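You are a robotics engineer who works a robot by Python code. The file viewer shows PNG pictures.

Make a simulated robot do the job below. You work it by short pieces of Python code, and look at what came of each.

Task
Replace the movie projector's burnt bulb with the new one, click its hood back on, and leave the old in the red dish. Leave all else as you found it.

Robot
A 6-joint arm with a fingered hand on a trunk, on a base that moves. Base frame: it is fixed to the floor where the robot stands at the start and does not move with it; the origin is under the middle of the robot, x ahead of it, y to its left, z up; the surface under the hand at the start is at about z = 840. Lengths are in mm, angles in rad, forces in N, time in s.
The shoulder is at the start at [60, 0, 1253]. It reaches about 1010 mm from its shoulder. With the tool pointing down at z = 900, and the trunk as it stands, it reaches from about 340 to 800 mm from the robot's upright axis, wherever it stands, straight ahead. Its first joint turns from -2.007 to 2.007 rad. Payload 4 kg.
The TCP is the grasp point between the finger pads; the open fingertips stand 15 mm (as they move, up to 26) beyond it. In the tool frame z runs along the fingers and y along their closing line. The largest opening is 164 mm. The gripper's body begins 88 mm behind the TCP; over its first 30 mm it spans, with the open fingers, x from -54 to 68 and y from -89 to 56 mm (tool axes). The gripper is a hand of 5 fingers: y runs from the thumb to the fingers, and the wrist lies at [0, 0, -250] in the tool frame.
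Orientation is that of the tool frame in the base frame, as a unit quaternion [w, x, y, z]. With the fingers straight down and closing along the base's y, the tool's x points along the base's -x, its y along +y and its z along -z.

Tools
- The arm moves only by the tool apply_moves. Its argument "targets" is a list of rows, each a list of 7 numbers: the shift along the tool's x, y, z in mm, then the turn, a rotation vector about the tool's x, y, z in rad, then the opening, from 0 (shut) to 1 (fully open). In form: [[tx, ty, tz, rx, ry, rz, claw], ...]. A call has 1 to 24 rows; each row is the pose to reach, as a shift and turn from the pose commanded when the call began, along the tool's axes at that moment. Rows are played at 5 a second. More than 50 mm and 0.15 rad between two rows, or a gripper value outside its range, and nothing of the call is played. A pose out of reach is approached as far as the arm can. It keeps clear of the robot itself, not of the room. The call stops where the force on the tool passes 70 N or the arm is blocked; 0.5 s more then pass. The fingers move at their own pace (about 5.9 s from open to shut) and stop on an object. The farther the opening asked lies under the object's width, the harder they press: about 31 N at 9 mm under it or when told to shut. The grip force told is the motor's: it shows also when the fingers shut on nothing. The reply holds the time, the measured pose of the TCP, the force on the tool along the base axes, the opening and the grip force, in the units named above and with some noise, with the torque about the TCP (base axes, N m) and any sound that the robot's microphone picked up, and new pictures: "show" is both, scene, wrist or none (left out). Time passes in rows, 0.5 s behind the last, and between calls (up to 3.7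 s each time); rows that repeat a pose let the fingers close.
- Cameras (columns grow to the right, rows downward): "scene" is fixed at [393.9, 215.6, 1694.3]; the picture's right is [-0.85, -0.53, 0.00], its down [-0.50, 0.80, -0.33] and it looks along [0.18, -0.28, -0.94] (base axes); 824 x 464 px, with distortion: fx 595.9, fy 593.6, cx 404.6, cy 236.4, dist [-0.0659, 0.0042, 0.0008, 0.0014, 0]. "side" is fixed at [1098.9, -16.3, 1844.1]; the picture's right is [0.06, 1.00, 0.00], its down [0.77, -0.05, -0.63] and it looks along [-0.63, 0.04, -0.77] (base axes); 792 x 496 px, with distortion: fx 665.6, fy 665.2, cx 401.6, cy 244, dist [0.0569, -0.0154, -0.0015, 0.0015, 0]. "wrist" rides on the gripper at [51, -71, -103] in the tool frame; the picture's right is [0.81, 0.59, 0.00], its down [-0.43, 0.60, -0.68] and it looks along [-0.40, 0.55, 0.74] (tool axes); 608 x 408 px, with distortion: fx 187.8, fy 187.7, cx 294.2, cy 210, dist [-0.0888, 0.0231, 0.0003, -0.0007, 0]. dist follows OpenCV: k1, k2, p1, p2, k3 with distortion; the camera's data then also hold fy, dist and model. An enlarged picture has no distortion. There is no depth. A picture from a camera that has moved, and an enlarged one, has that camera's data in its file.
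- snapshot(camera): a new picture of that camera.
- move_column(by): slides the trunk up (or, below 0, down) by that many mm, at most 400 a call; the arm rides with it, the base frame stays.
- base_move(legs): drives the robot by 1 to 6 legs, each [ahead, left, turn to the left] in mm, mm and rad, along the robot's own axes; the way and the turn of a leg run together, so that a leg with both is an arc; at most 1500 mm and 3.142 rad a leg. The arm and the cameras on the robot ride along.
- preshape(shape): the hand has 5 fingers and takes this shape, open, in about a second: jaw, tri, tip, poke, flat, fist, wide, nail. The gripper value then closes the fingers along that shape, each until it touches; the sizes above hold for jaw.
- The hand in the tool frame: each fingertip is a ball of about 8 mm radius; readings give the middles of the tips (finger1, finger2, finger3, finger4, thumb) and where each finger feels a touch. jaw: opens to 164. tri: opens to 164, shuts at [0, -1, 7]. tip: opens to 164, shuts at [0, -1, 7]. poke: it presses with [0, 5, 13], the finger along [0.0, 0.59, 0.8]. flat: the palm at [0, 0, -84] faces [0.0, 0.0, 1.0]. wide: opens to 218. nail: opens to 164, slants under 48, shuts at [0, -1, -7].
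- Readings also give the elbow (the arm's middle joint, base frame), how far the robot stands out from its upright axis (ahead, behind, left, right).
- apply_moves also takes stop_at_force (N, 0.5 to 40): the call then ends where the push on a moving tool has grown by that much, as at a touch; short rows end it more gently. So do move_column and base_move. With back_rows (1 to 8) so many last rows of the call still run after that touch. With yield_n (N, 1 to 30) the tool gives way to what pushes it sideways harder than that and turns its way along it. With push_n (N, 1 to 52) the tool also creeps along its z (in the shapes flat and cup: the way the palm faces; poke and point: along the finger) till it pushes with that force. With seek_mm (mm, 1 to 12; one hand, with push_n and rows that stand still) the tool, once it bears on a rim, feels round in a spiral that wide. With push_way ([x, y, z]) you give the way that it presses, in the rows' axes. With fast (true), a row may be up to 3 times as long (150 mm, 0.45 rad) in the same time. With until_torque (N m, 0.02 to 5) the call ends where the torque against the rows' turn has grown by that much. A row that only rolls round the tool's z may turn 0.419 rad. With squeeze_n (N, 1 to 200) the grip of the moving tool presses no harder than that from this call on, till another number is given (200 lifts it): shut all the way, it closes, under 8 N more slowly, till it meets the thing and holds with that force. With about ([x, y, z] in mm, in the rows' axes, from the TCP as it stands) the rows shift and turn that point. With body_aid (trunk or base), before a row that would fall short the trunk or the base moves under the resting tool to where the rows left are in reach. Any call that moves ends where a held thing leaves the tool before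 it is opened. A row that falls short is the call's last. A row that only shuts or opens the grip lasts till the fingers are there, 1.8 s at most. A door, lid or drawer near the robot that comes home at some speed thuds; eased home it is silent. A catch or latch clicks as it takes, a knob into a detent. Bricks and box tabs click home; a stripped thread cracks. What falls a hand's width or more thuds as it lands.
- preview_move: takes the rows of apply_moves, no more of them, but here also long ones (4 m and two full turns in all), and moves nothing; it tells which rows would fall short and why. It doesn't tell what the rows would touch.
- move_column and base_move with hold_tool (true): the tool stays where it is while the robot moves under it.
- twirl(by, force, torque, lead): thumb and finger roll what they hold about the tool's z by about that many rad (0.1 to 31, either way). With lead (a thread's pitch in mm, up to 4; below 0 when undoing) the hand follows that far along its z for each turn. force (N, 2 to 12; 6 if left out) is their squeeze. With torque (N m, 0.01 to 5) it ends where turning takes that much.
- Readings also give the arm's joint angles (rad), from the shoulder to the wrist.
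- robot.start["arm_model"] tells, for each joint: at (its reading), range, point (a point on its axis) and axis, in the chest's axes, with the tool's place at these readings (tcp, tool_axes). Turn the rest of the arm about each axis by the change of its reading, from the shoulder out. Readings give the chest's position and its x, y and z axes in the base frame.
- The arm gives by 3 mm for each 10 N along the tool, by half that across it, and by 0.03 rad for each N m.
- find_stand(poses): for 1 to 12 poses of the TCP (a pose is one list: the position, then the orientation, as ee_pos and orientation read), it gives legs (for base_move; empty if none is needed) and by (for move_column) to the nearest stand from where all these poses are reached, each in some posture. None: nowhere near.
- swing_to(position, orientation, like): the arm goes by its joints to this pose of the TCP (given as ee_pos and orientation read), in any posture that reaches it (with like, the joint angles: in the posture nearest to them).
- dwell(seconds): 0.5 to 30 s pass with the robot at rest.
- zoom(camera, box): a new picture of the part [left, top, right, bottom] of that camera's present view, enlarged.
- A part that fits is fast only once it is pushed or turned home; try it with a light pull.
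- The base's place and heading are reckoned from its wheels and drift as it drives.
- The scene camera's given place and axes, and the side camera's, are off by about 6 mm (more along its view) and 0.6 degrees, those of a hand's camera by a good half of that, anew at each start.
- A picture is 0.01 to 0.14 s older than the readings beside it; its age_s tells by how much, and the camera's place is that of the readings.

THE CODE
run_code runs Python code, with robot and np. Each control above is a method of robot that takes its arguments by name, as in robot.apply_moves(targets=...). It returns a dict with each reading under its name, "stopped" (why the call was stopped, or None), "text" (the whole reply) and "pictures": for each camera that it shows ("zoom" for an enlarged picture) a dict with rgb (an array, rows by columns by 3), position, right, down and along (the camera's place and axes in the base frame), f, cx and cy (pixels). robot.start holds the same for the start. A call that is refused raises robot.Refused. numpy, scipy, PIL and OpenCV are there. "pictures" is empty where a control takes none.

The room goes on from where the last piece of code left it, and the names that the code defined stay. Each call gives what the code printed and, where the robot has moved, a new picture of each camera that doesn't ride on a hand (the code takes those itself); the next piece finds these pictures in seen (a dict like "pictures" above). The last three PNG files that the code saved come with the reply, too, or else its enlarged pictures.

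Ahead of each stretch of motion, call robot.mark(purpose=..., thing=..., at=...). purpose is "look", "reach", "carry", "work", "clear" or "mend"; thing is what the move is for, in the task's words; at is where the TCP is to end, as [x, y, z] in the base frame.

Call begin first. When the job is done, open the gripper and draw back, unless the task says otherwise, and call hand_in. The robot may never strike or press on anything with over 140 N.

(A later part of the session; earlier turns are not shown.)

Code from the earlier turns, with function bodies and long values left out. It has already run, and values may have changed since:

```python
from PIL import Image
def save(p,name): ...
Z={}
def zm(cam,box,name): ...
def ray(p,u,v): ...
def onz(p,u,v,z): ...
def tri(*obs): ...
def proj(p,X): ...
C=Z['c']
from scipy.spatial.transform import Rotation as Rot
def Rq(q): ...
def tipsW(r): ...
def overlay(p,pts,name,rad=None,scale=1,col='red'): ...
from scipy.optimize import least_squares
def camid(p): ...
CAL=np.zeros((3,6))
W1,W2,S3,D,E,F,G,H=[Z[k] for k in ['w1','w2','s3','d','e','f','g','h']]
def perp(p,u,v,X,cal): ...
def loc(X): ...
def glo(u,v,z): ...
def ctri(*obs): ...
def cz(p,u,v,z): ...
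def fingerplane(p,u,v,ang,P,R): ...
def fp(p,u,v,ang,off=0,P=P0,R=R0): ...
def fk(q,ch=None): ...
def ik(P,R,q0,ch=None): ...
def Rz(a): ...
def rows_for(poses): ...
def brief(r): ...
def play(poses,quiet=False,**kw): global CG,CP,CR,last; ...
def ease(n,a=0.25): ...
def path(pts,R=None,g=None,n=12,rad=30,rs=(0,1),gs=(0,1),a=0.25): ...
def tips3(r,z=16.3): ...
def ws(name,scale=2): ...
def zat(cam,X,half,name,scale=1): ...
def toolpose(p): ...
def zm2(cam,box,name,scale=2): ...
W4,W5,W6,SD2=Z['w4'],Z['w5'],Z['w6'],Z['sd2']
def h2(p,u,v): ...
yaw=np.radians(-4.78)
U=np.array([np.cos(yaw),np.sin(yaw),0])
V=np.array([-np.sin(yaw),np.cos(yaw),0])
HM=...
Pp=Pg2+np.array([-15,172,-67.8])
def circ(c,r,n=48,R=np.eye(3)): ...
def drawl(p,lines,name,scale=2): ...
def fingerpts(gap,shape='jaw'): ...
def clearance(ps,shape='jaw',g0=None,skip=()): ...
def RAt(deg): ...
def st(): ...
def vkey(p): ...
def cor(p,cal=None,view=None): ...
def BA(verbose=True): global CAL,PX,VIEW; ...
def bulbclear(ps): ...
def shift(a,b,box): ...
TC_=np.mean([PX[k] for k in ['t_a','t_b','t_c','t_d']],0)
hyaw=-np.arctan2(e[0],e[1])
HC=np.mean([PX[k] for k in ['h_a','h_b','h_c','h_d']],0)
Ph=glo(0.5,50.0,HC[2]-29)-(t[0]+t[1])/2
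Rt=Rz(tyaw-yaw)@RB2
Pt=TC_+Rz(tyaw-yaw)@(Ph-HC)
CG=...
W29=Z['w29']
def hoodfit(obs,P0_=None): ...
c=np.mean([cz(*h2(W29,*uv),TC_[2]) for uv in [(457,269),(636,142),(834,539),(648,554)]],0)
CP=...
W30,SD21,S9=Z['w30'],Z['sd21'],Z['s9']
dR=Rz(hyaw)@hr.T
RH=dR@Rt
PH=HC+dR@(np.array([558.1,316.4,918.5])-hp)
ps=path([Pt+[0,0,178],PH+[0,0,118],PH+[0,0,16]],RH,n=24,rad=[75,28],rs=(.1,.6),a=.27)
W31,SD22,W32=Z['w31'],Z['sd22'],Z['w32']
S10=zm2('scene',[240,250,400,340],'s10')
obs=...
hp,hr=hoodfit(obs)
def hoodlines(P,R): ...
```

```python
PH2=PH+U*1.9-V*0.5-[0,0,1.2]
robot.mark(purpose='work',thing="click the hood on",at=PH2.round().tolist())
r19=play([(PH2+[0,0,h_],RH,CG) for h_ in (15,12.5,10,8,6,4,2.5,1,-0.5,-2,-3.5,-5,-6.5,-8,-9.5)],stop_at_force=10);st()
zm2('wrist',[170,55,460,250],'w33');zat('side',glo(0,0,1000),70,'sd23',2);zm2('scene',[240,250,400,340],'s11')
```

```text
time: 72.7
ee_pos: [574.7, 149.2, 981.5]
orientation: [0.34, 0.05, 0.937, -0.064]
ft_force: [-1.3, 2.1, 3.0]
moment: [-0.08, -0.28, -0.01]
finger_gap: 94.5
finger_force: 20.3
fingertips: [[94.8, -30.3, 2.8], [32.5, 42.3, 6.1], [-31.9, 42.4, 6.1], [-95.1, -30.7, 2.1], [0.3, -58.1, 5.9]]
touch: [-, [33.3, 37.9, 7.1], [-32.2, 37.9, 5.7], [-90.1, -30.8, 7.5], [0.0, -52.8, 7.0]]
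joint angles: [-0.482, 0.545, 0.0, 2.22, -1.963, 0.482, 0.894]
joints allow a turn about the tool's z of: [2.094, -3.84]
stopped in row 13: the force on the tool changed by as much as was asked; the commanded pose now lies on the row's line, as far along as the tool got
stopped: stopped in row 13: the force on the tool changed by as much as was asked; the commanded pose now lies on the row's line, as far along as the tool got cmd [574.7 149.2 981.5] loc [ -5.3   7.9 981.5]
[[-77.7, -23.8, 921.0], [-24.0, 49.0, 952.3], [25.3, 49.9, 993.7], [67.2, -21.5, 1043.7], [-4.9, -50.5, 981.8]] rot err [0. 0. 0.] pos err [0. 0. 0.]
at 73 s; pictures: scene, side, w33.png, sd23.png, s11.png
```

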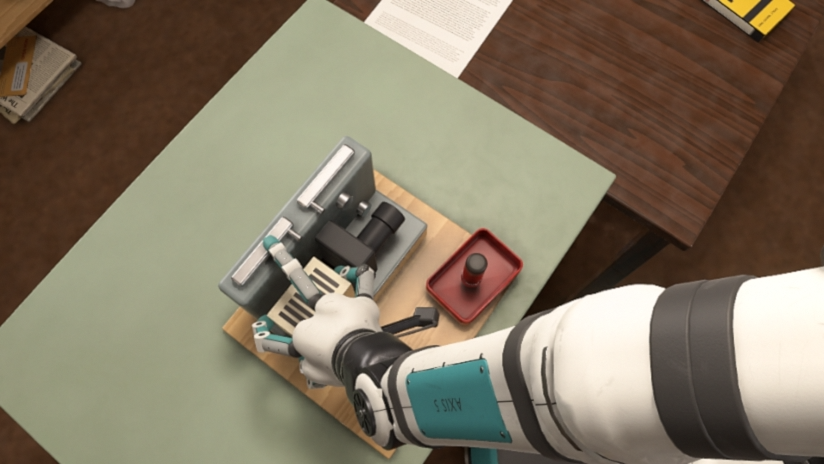

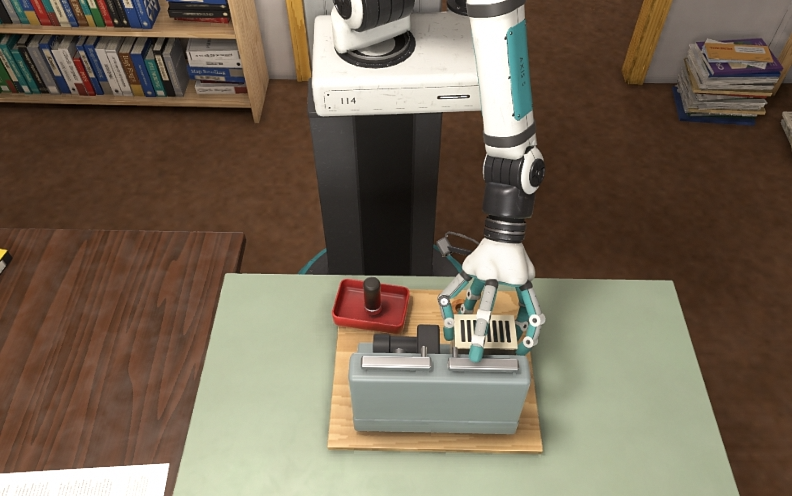

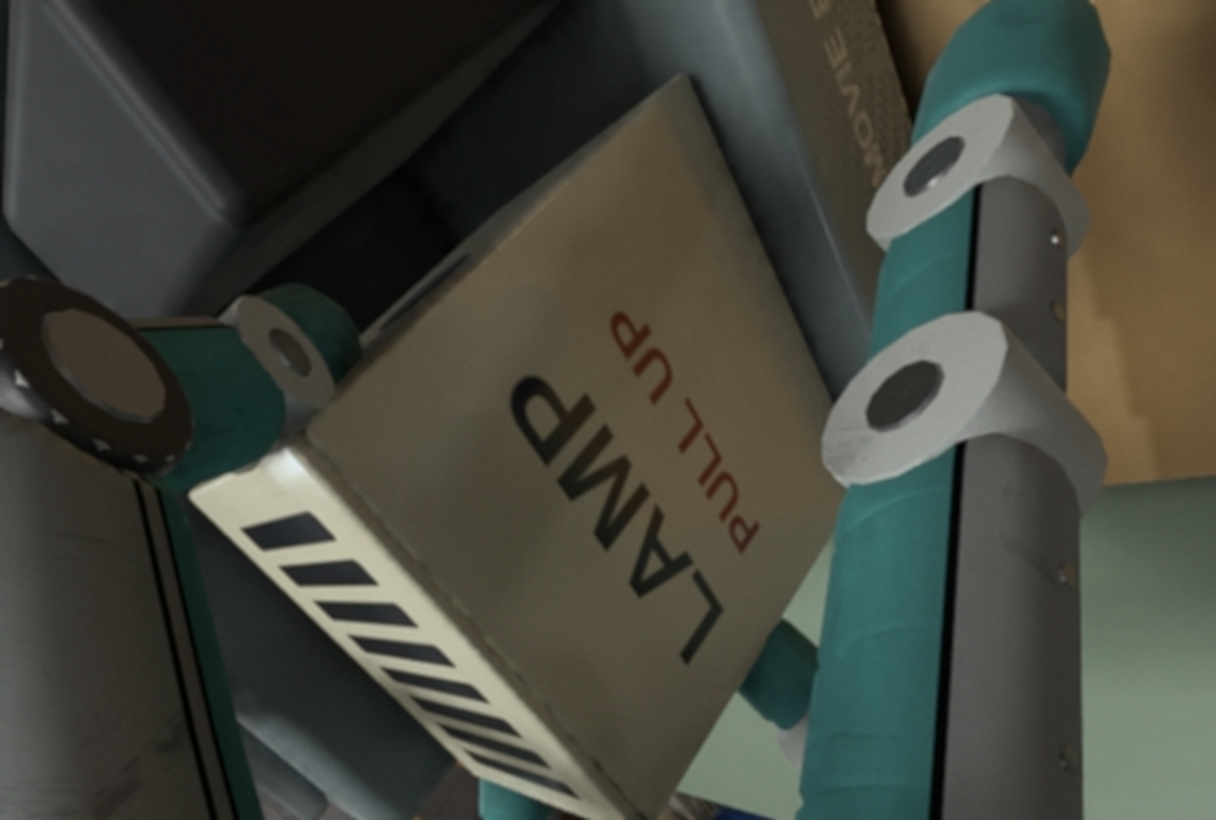

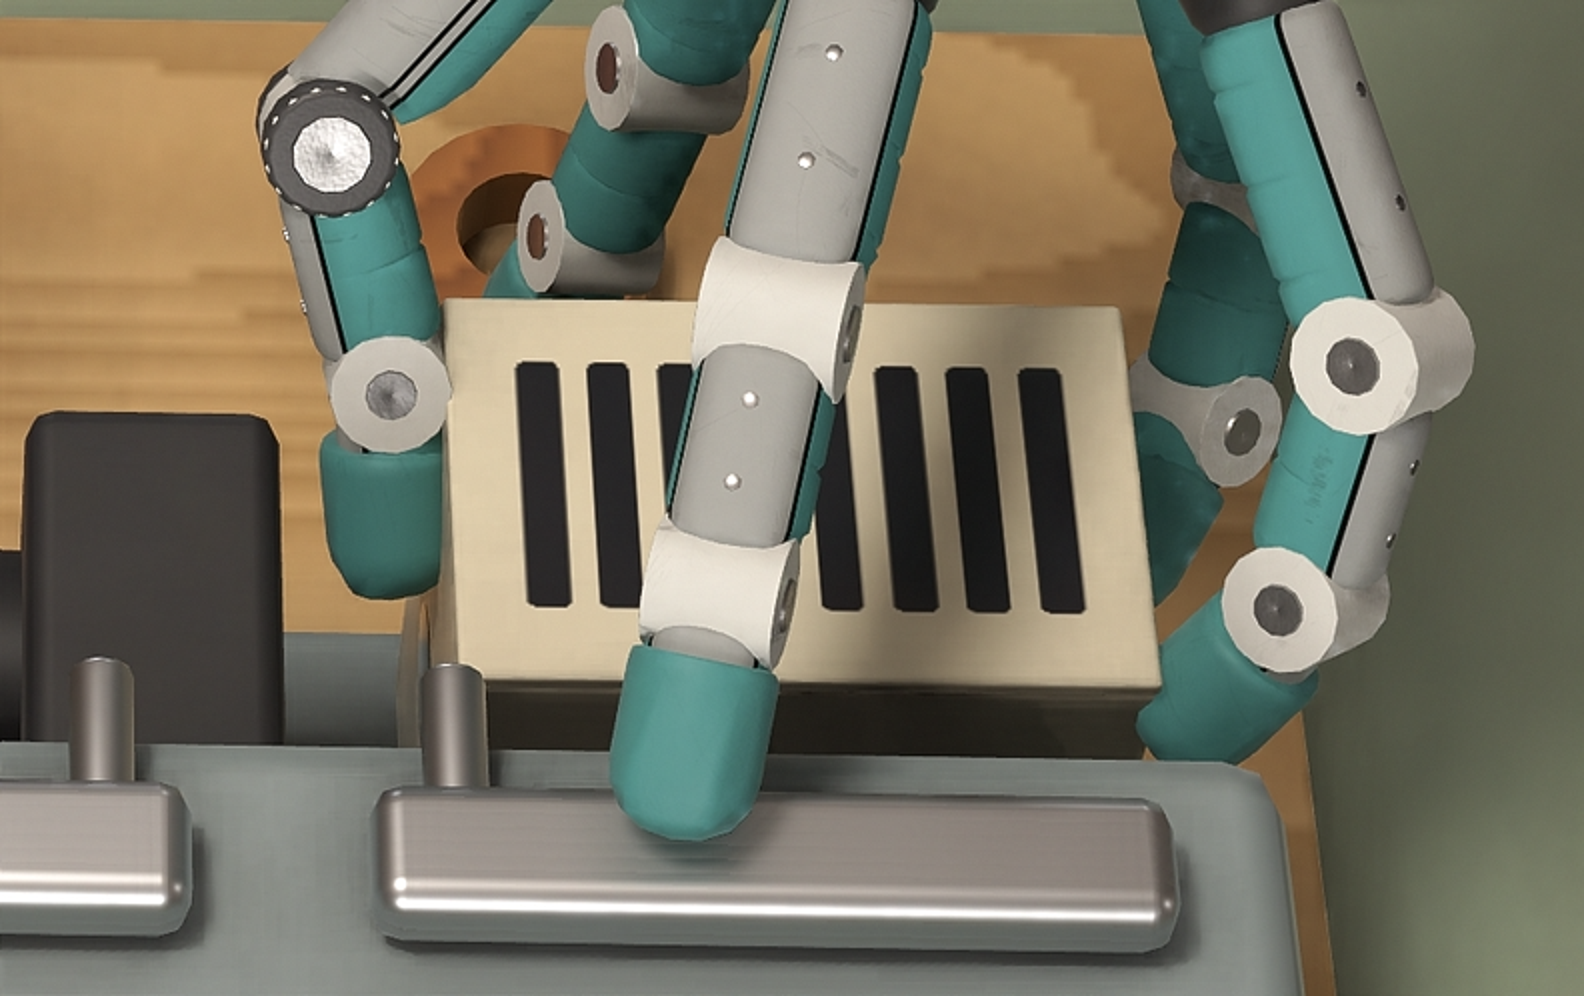

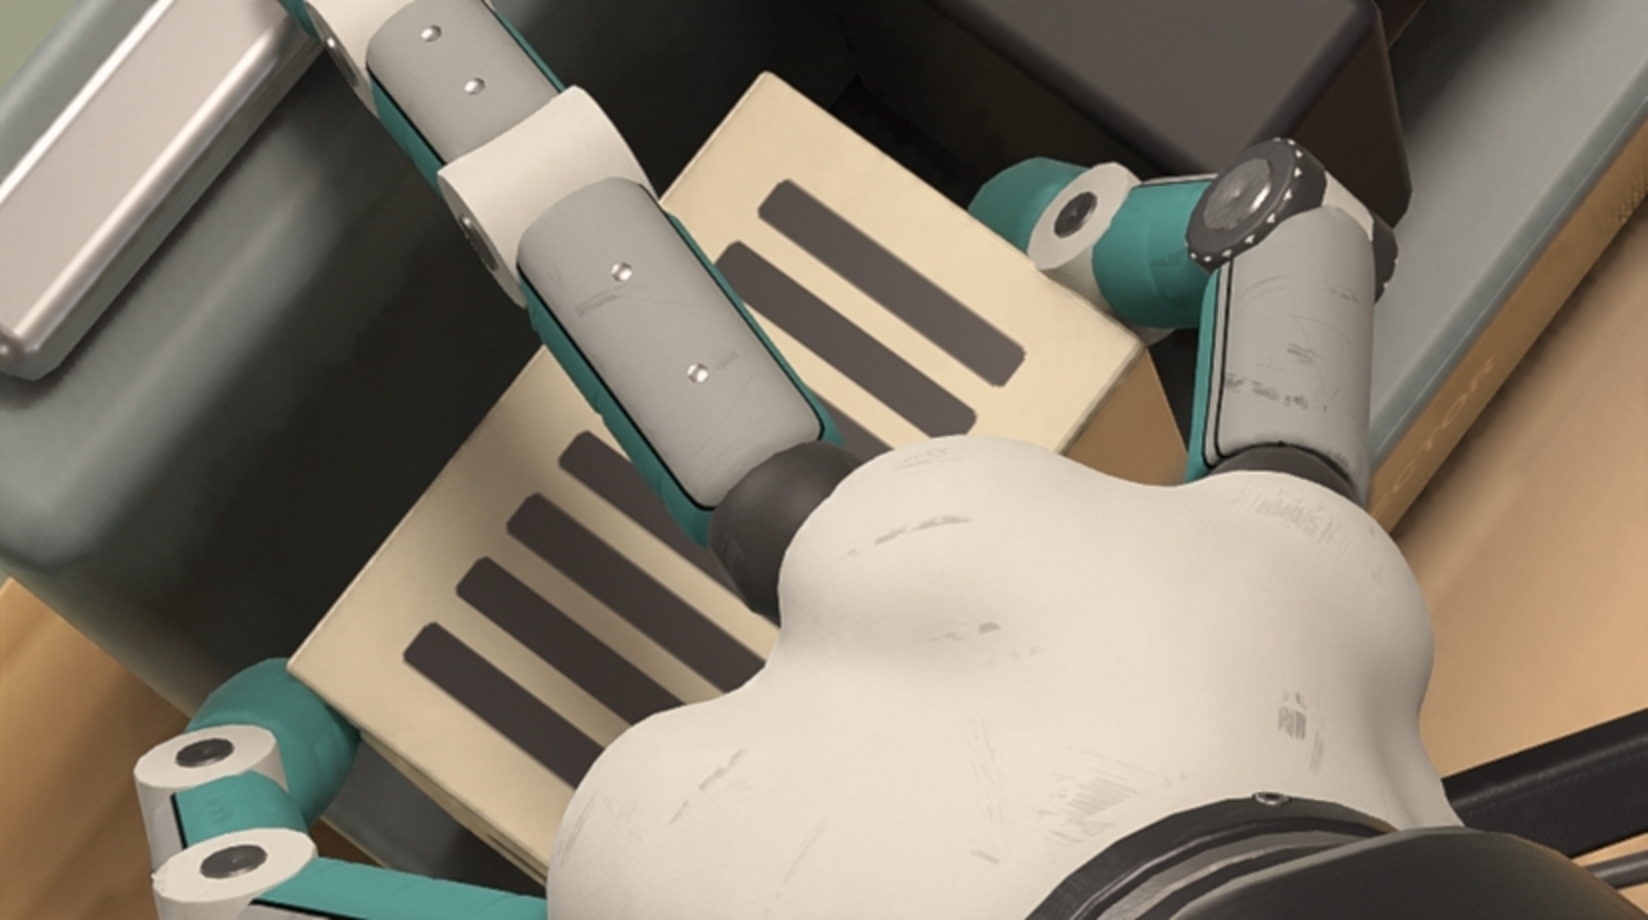

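```python
CR=RH;Pq=CP.copy()
robot.mark(purpose='work',thing="click the hood on",at=Pq.round().tolist())
r20=play([(Pq+[0,0,-h_],RH,CG) for h_ in (1.5,3,4.5,6,7,8,9,10,11,12)],stop_at_force=19);st()
zm2('wrist',[170,55,460,250],'w34');zat('side',glo(0,0,1000),70,'sd24',2)
```

```text
time: 75.0
ee_pos: [575.1, 149.4, 979.4]
orientation: [0.344, 0.047, 0.935, -0.066]
ft_force: [-4.3, 1.0, 20.2]
moment: [-0.38, -0.29, 0.15]
finger_gap: 93.7
finger_force: 19.7
fingertips: [[94.8, -30.3, 2.8], [29.1, 43.9, 6.5], [-30.1, 42.5, 5.9], [-98.1, -31.1, 0.3], [-0.1, -57.6, 5.9]]
touch: [-, [29.0, 38.5, 6.0], [-30.9, 38.2, 6.8], [-94.2, -30.0, 4.4], [-0.3, -51.8, 5.2]]
joint angles: [-0.483, 0.562, 0.0, 2.217, -1.986, 0.494, 0.915]
joints allow a turn about the tool's z of: [2.094, -3.84]
heard: snap
stopped: None cmd [574.7 149.2 969.5] loc [ -4.9   8.2 979.4]
[[-76.6, -24.2, 918.4], [-20.6, 50.6, 951.6], [23.9, 50.5, 990.6], [68.2, -20.7, 1045.8], [-3.9, -49.7, 980.3]] rot err [-0.0099 -0.0179  0.0054] pos err [0.4 0.2 9.9]
at 75 s; pictures: scene, side, w34.png, sd24.png
```

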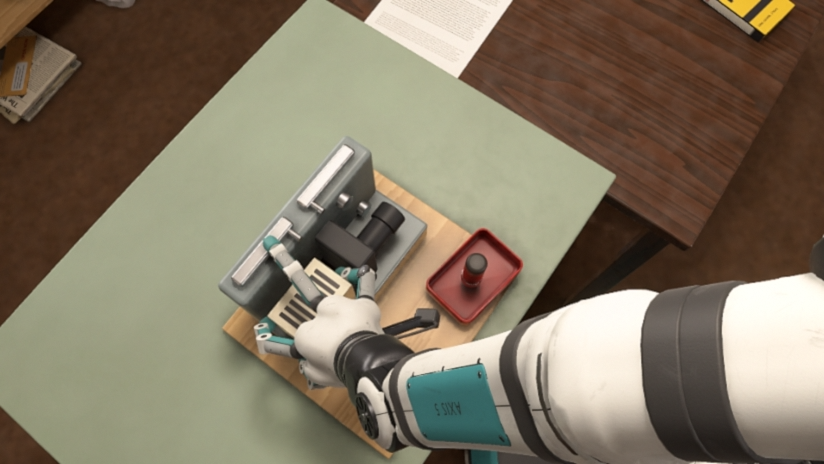

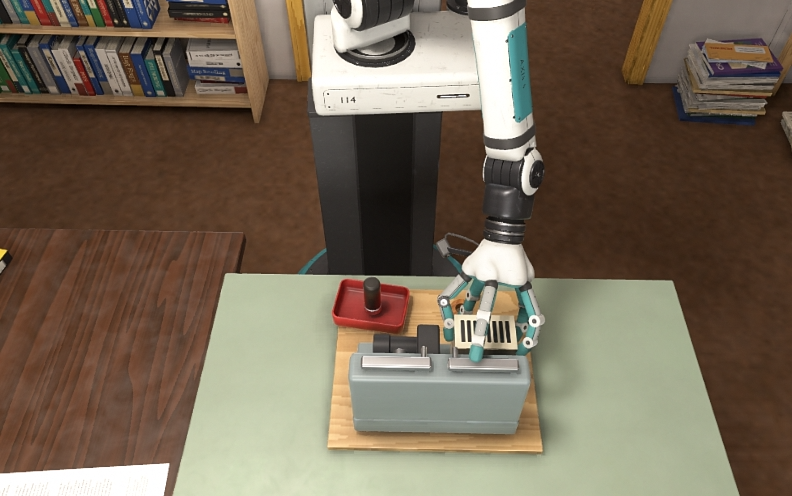

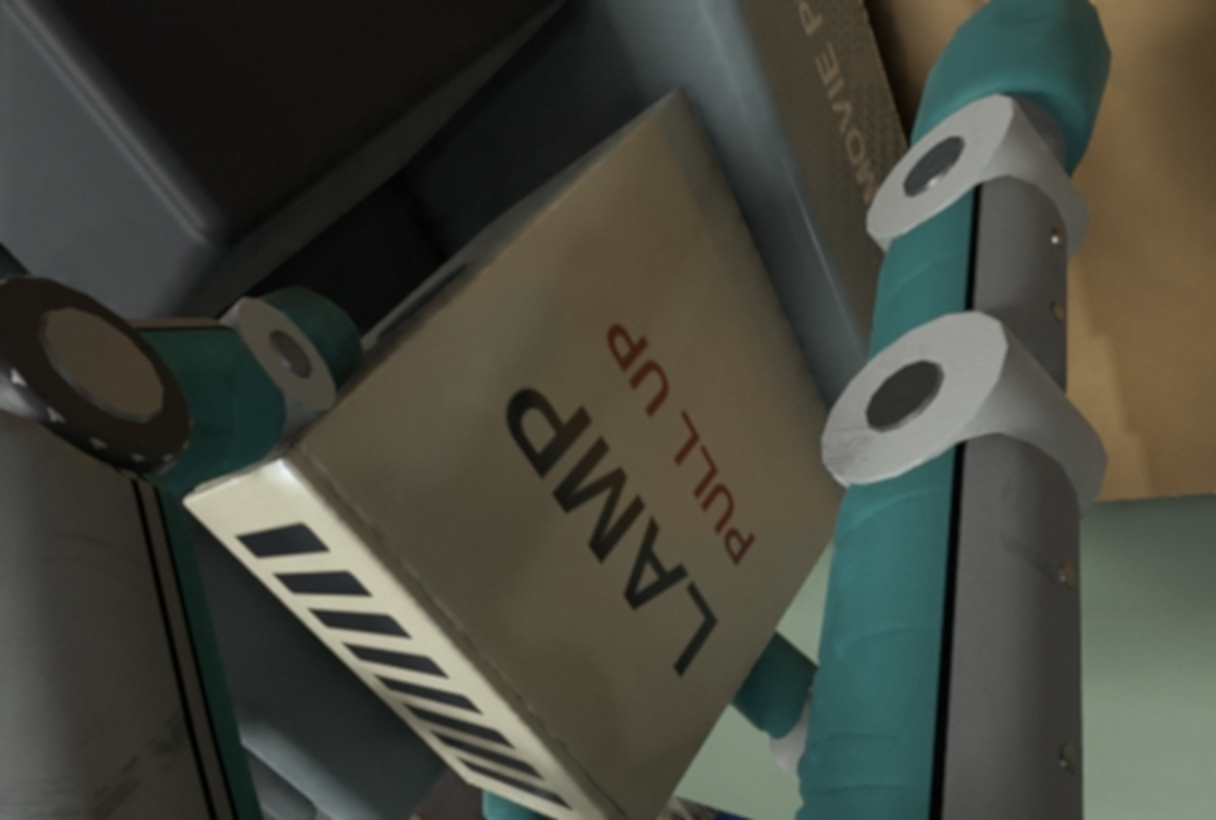

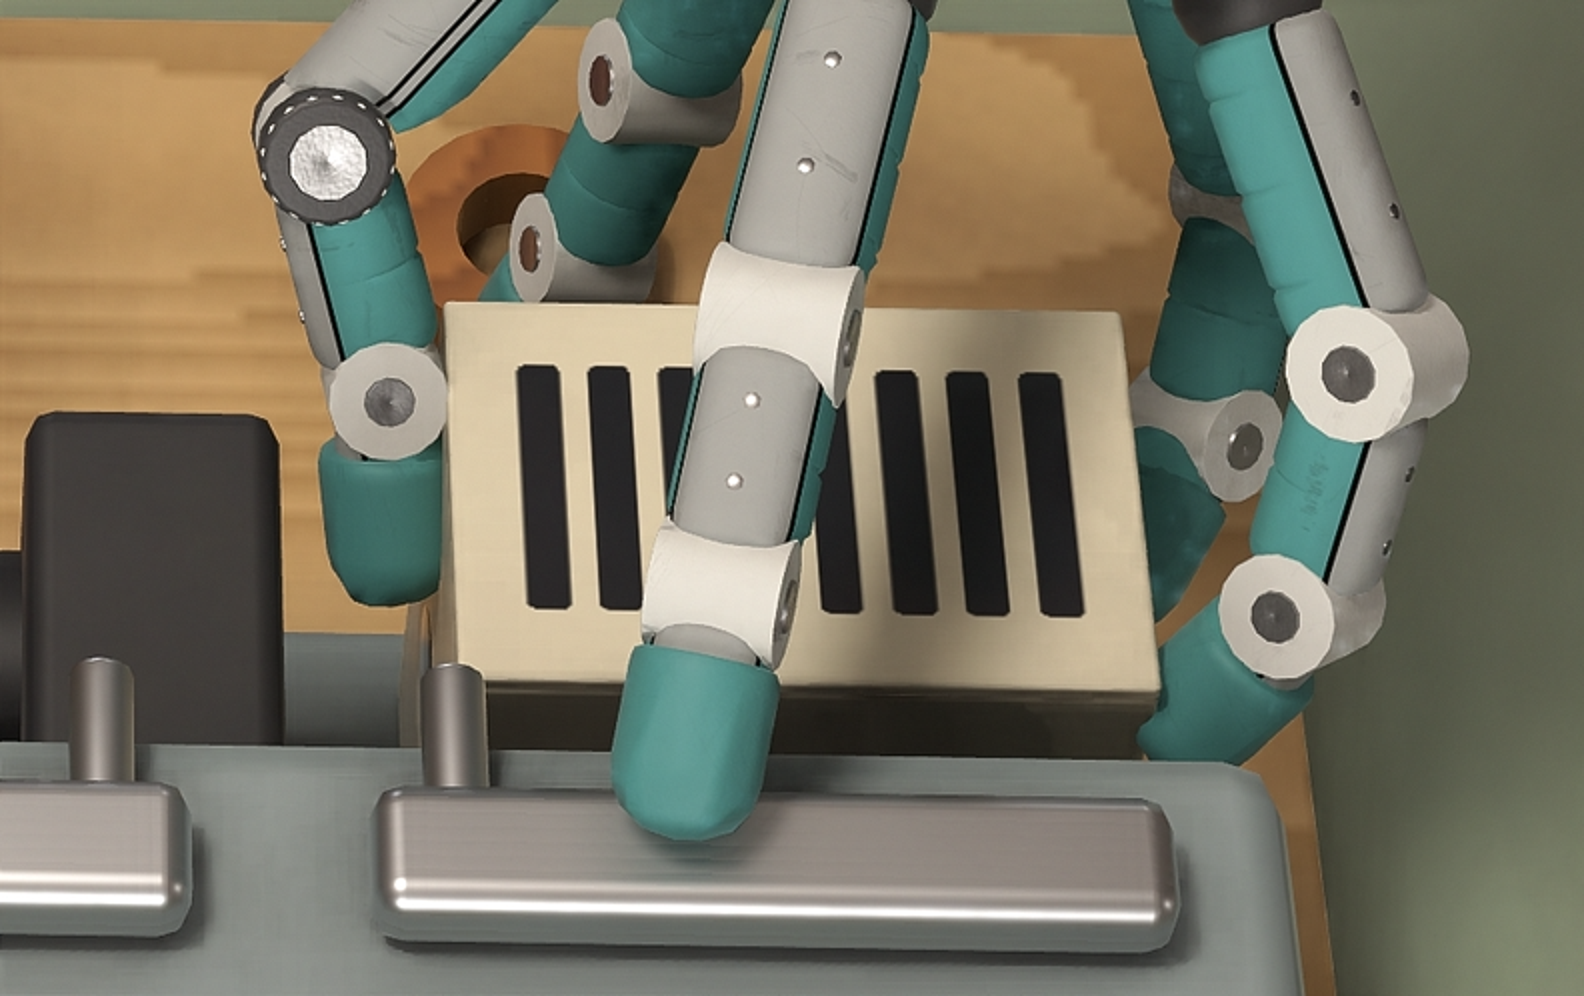

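```python
robot.mark(purpose='work',thing="hood, light pull to check",at=Pq.round().tolist())
r21=play([(np.array([Pq[0],Pq[1],z]),RH,CG) for z in (973,976.5,979,980.3,980.3,980.3,980.3)]);st()
p=zat('side',glo(0,0,1000),70,'sd25',2)
print('hood px',shift(Z['sd24'],p,[860,350,1110,630]),shift(Z['sd24'],p,[500,350,640,630]))
```

```text
time: 76.4
ee_pos: [573.9, 147.3, 980.5]
orientation: [0.34, 0.049, 0.937, -0.064]
ft_force: [-3.8, 0.4, -1.5]
mean force: [-2.74, 1.12, -2.36]
moment: [-0.05, -0.33, -0.05]
finger_gap: 93.1
finger_force: 20.2
fingertips: [[94.8, -30.3, 2.8], [31.0, 45.9, 6.2], [-28.9, 44.2, 6.8], [-96.4, -30.1, 1.1], [0.2, -56.0, 6.0]]
touch: [-, [30.8, 39.4, 7.3], [-28.9, 38.7, 7.1], [-93.3, -30.5, 5.4], [-0.3, -52.2, 5.1]]
joint angles: [-0.48, 0.548, 0.0, 2.22, -1.965, 0.48, 0.895]
joints allow a turn about the tool's z of: [2.094, -3.84]
stopped: None cmd [574.7 149.2 980.3] loc [ -5.9   6.  980.5]
[[-78.3, -25.9, 920.0], [-23.3, 50.5, 951.9], [22.9, 49.7, 990.1], [67.0, -22.6, 1044.3], [-5.2, -50.3, 980.7]] rot err [-0.0041 -0.0095  0.0027] pos err [-0.8 -1.9  0.2]
hood px [0.01 0.09] [-0.03  0.05]
at 76 s; pictures: scene, side, sd25.png
```

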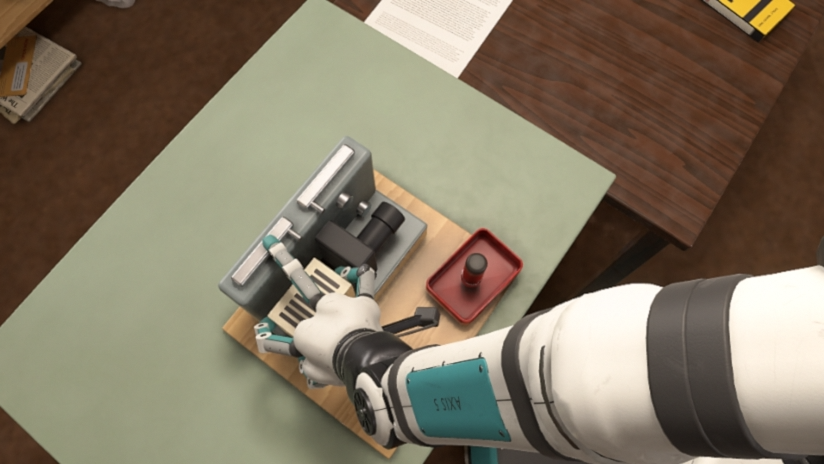

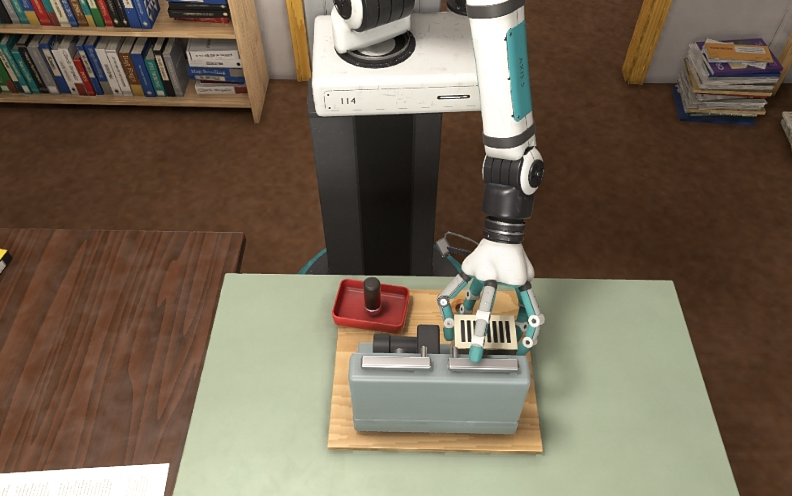

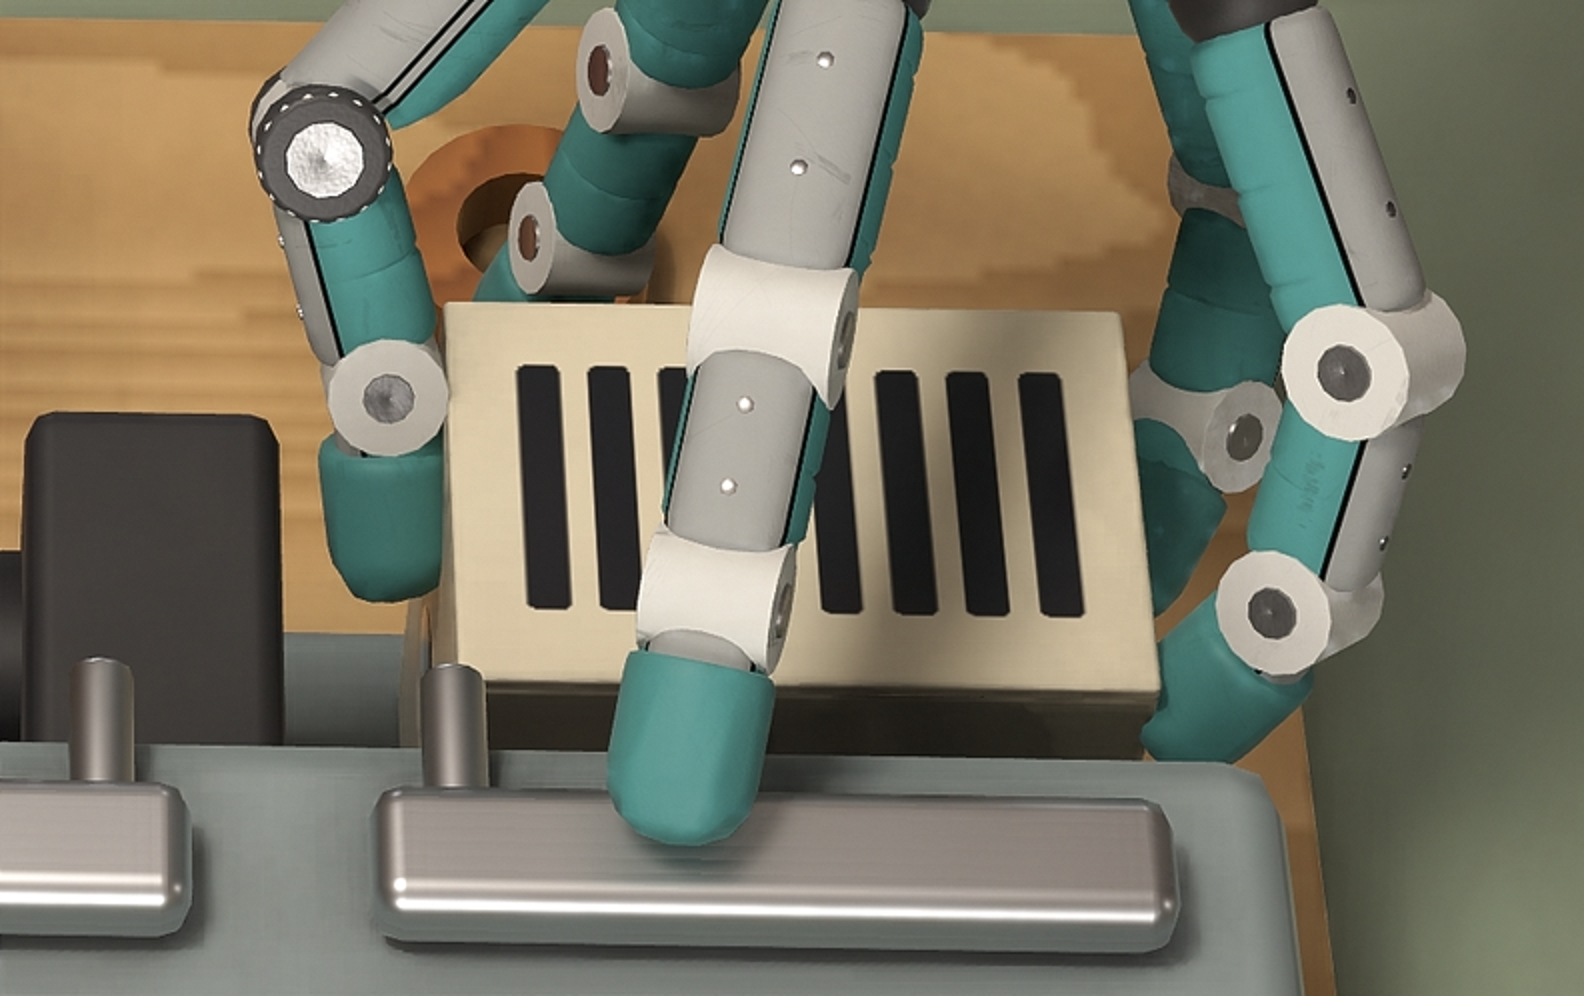

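```python
Pe=np.array([530.,140.,1100.])
robot.mark(purpose='clear',thing="projector's hood",at=Pe.tolist())
P1=np.array([Pq[0]-0.6,Pq[1]+0.1,979.3])
r22=play([(P1,RH,94/164),(P1,RH,100/164),(P1,RH,106/164)],squeeze_n=200);st()
if not r22.get('touch') and 'heard' not in r22['text']:
    ps=path([P1+[0,0,70],Pe],g=135/164,n=12,rad=30,gs=(.25,1))
    clearance(ps,'tri',skip=('hood',))
    r23=play(ps);st()
    zm2('wrist',[170,30,460,225],'w35');zat('side',glo(0,0,1000),70,'sd26',2);zm2('side',[290,265,570,460],'sd27')
```

```text
time: 78.0
ee_pos: [574.0, 147.8, 980.5]
orientation: [0.335, 0.05, 0.939, -0.063]
ft_force: [0.9, -0.9, -0.2]
mean force: [-0.13, 0.05, 0.07]
moment: [0.01, 0.0, -0.01]
finger_gap: 106.3
finger_force: 0.0
fingertips: [[110.6, -35.9, -8.5], [36.0, 49.0, 5.6], [-36.1, 49.6, 6.4], [-113.4, -36.0, -11.1], [-0.3, -62.0, 5.3]]
joint angles: [-0.478, 0.545, 0.0, 2.217, -1.946, 0.469, 0.874]
joints allow a turn about the tool's z of: [2.094, -3.84]
stopped: None cmd [574.1 149.3 979.3] loc [ -5.9   6.5 980.5]
[[-98.6, -29.8, 919.8], [-27.5, 54.2, 949.2], [28.7, 55.7, 994.3], [72.8, -26.8, 1064.1], [-5.6, -55.7, 981.9]] rot err [-0.0008  0.001   0.0011] pos err [-0.1 -1.5  1.2]
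gate:1 gate:4 gate:13 wall:14 wall:21 wall:33 reel:46 reel:58 reel:71 reel:83 reel:91 reel:95
time: 81.0
ee_pos: [530.6, 140.1, 1099.3]
orientation: [0.335, 0.05, 0.939, -0.063]
ft_force: [-0.2, -0.2, -0.6]
moment: [-0.01, 0.02, 0.0]
finger_gap: 133.0
finger_force: 0.0
fingertips: [[112.6, -36.8, -11.5], [43.9, 61.2, 6.7], [-43.8, 60.8, 7.1], [-112.3, -36.1, -10.4], [-0.5, -75.1, 6.9]]
joint angles: [-0.511, 0.147, 0.0, 2.365, -1.412, 0.459, 0.311]
joints allow a turn about the tool's z of: [2.618, -3.316]
stopped: None cmd [ 530.  140. 1100.] loc [ -48.5   -4.8 1099.3]
[[-144.7, -41.7, 1039.7], [-74.9, 54.9, 1061.1], [-6.9, 55.5, 1116.5], [29.7, -38.3, 1181.7], [-47.7, -80.2, 1100.7]] rot err [-0.0008  0.001   0.0011] pos err [ 0.6  0.1 -0.7]
at 81 s; pictures: scene, side, w35.png, sd26.png, sd27.png
```

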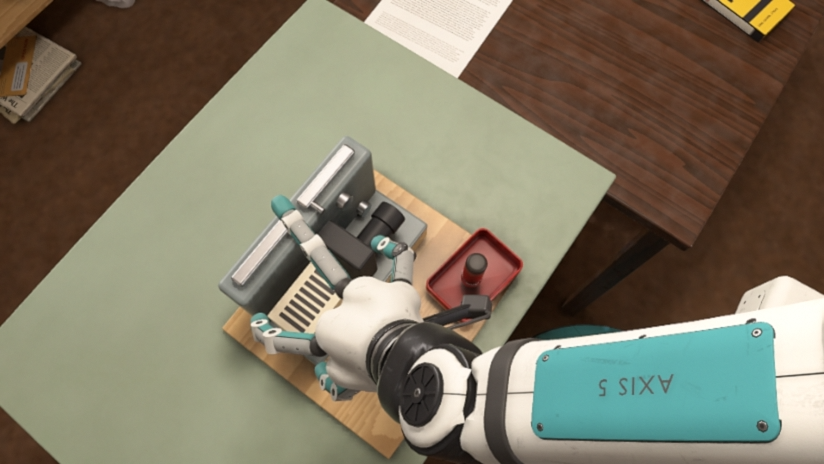

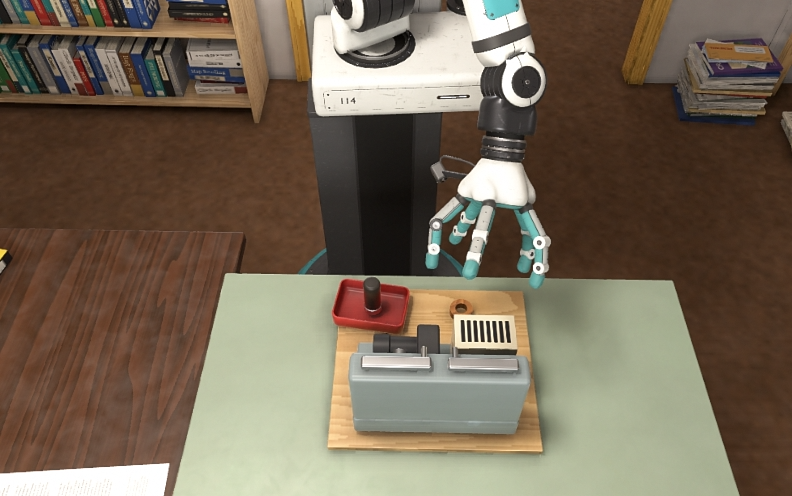

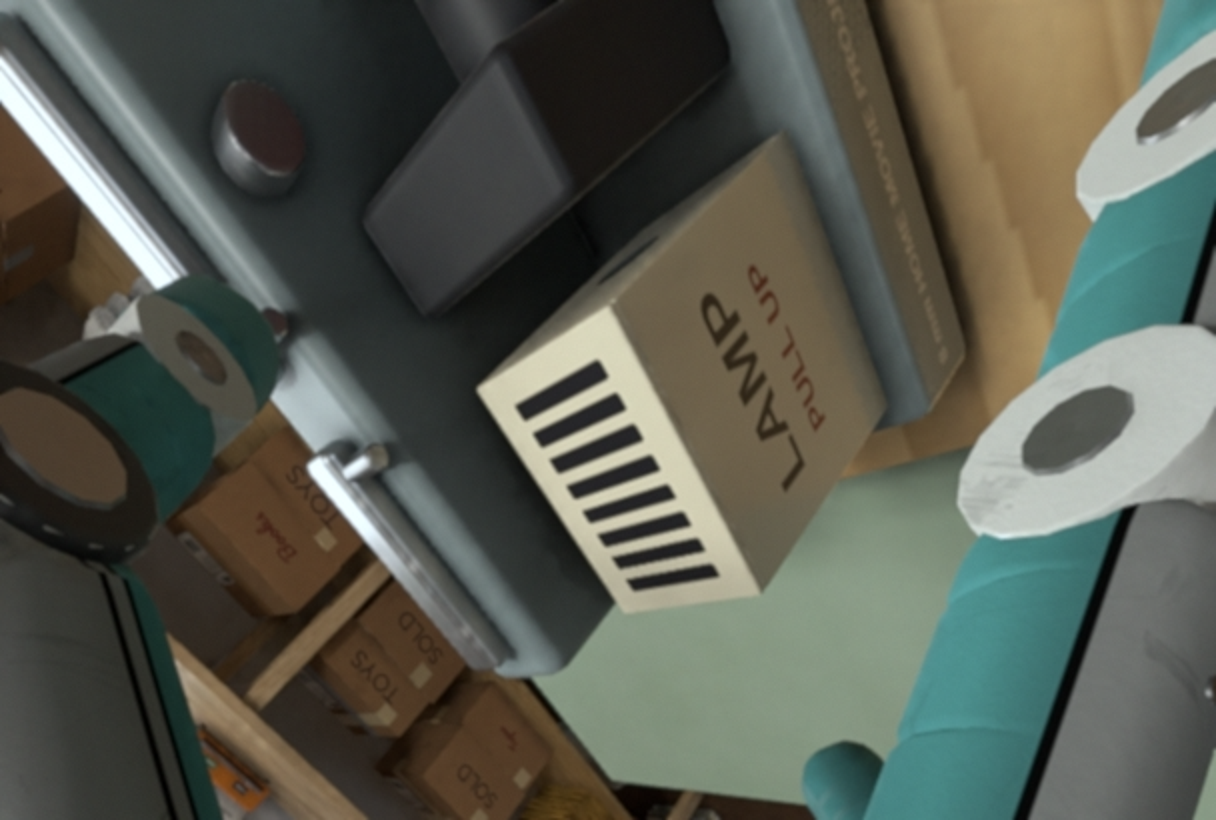

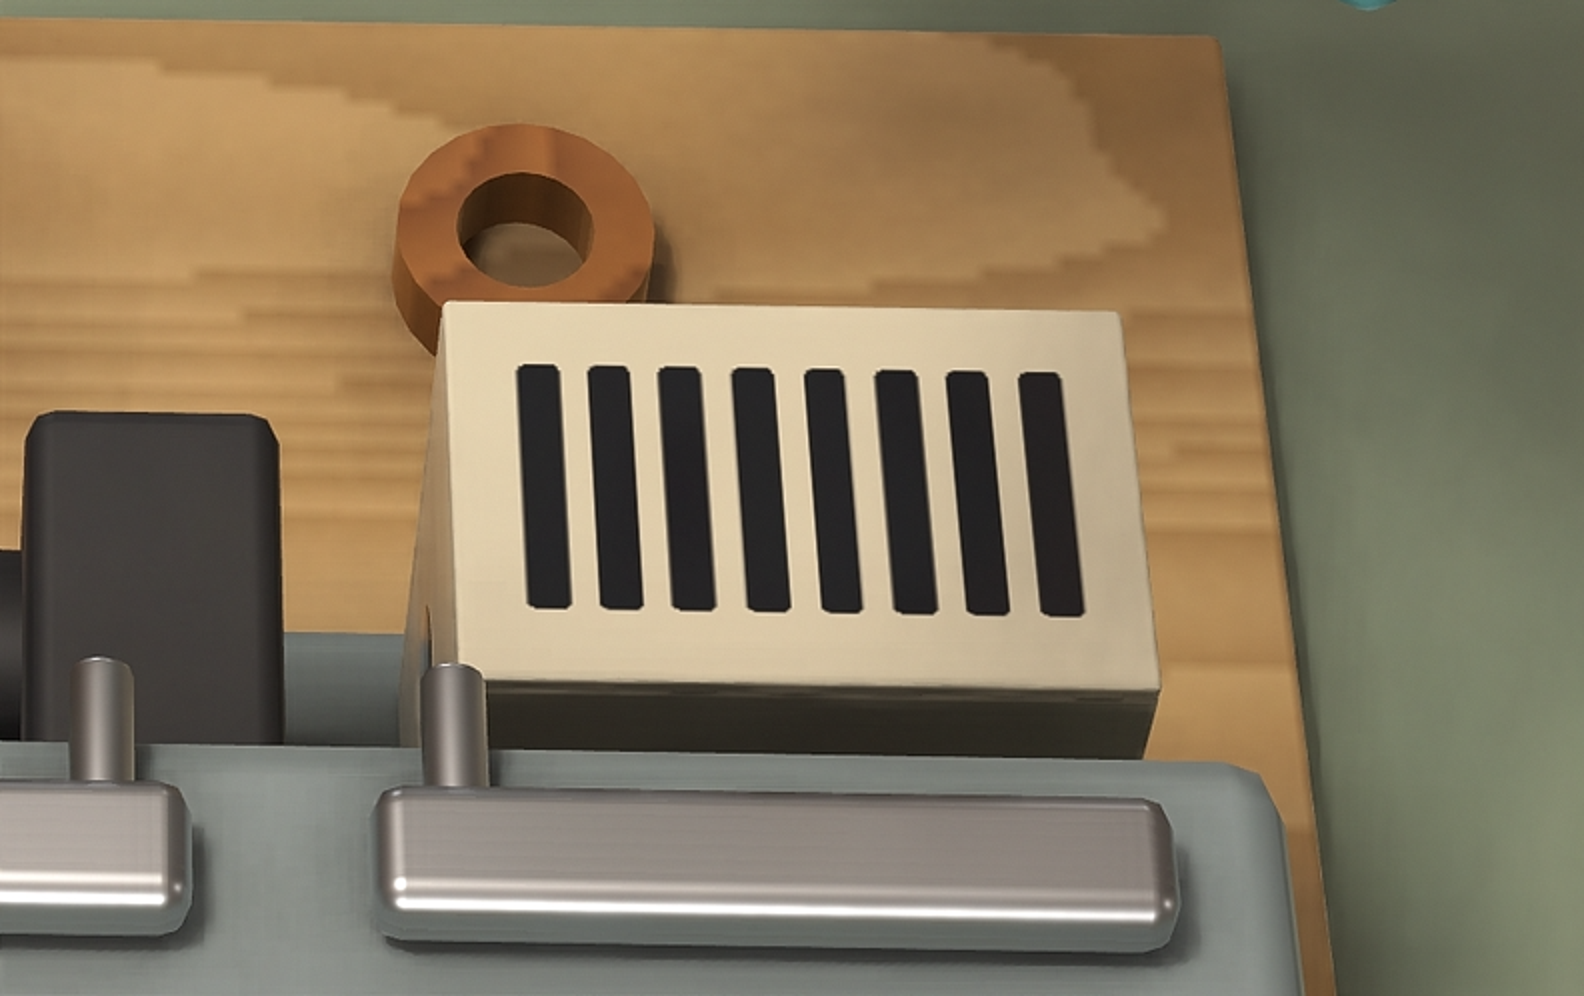

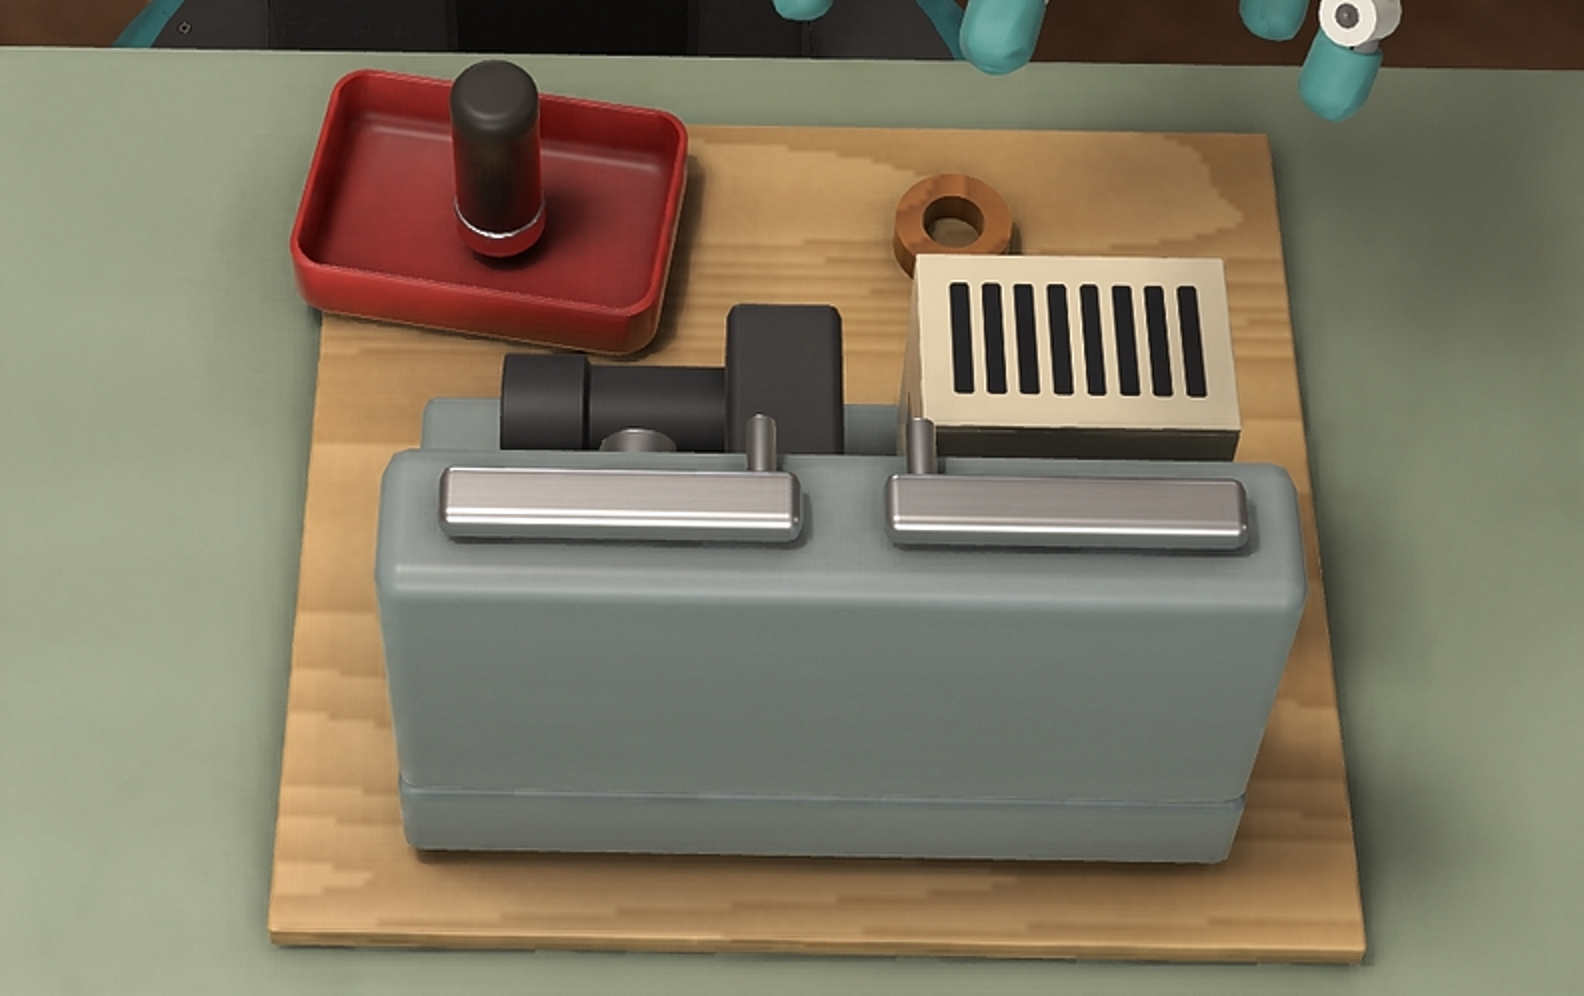

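```python
p=zm('side',[420,285,550,375],'c2');print('hood shift px (about 0.27 mm each)',shift(C,p,[500,370,1110,660]))
q=zm('side',[315,275,555,460],'e2')
print('dish',shift(E,q,[520,40,680,330]),'ring',shift(E,q,[860,120,1010,210]),'projector',shift(E,q,[320,400,1320,870]))
Image.fromarray(np.vstack([E['rgb'],q['rgb']]).astype(np.uint8)).save('cmp.png')
```

```text
hood shift px (about 0.27 mm each) [-0.25  0.27]
dish [ 1.01 -0.24] ring [0.3  0.09] projector [-0.11  0.14]
at 81 s; pictures: c2.png, e2.png, cmp.png
```

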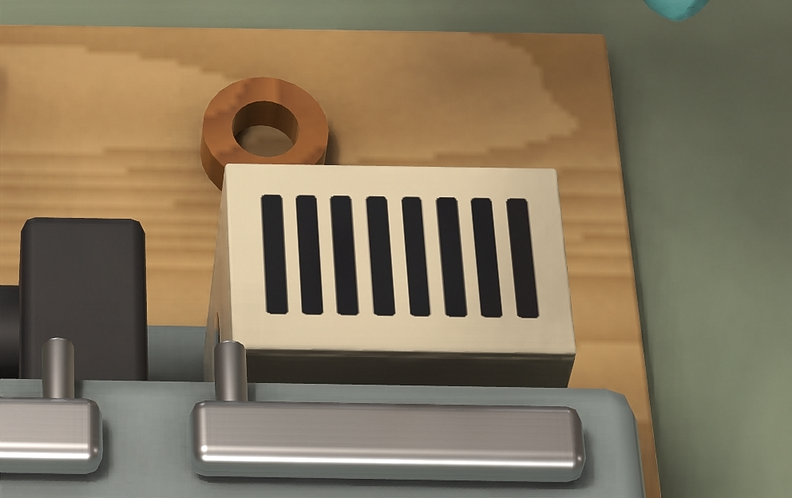

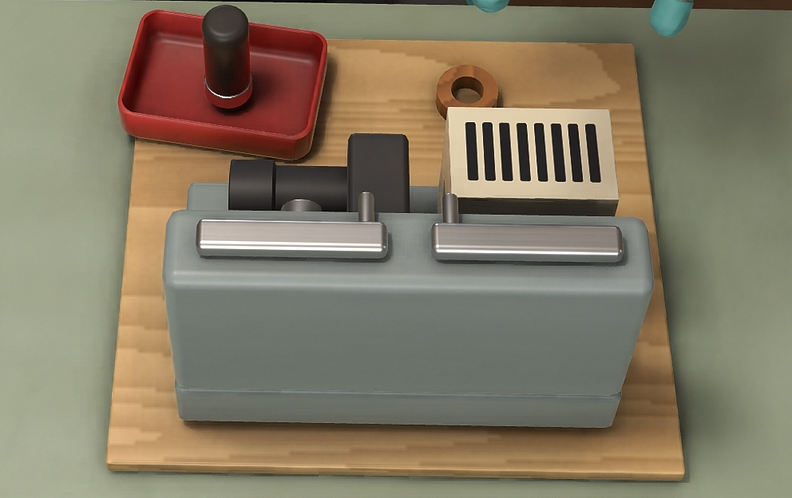

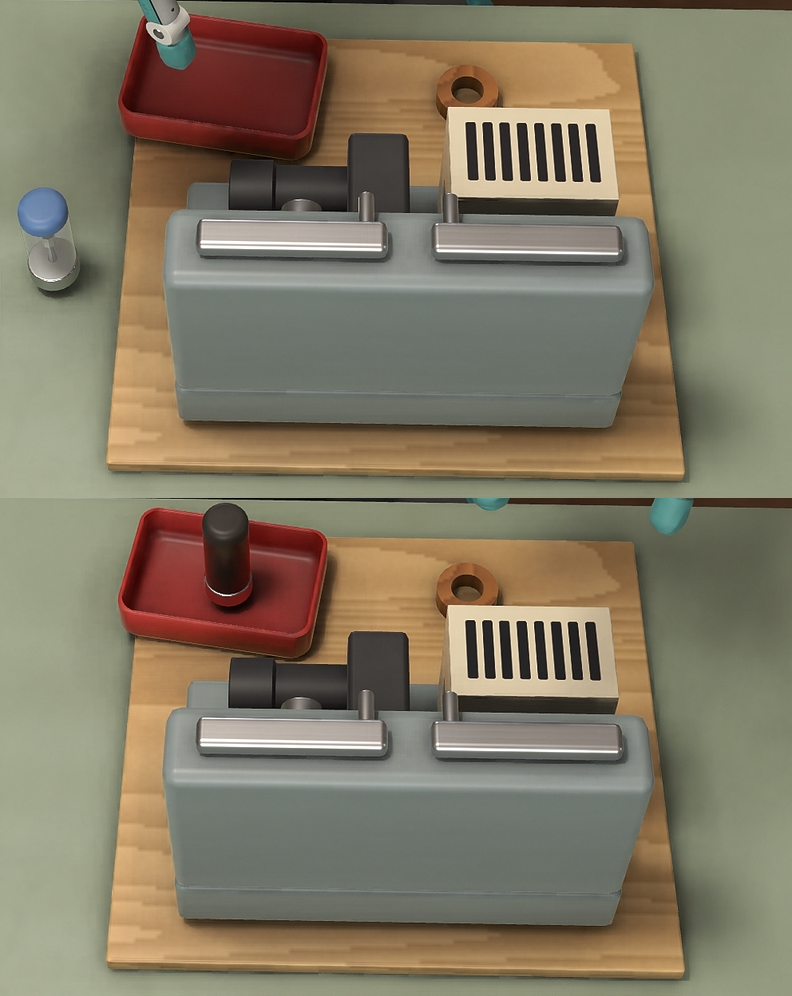

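Request:
hand_in()

```text
Handed in.
```

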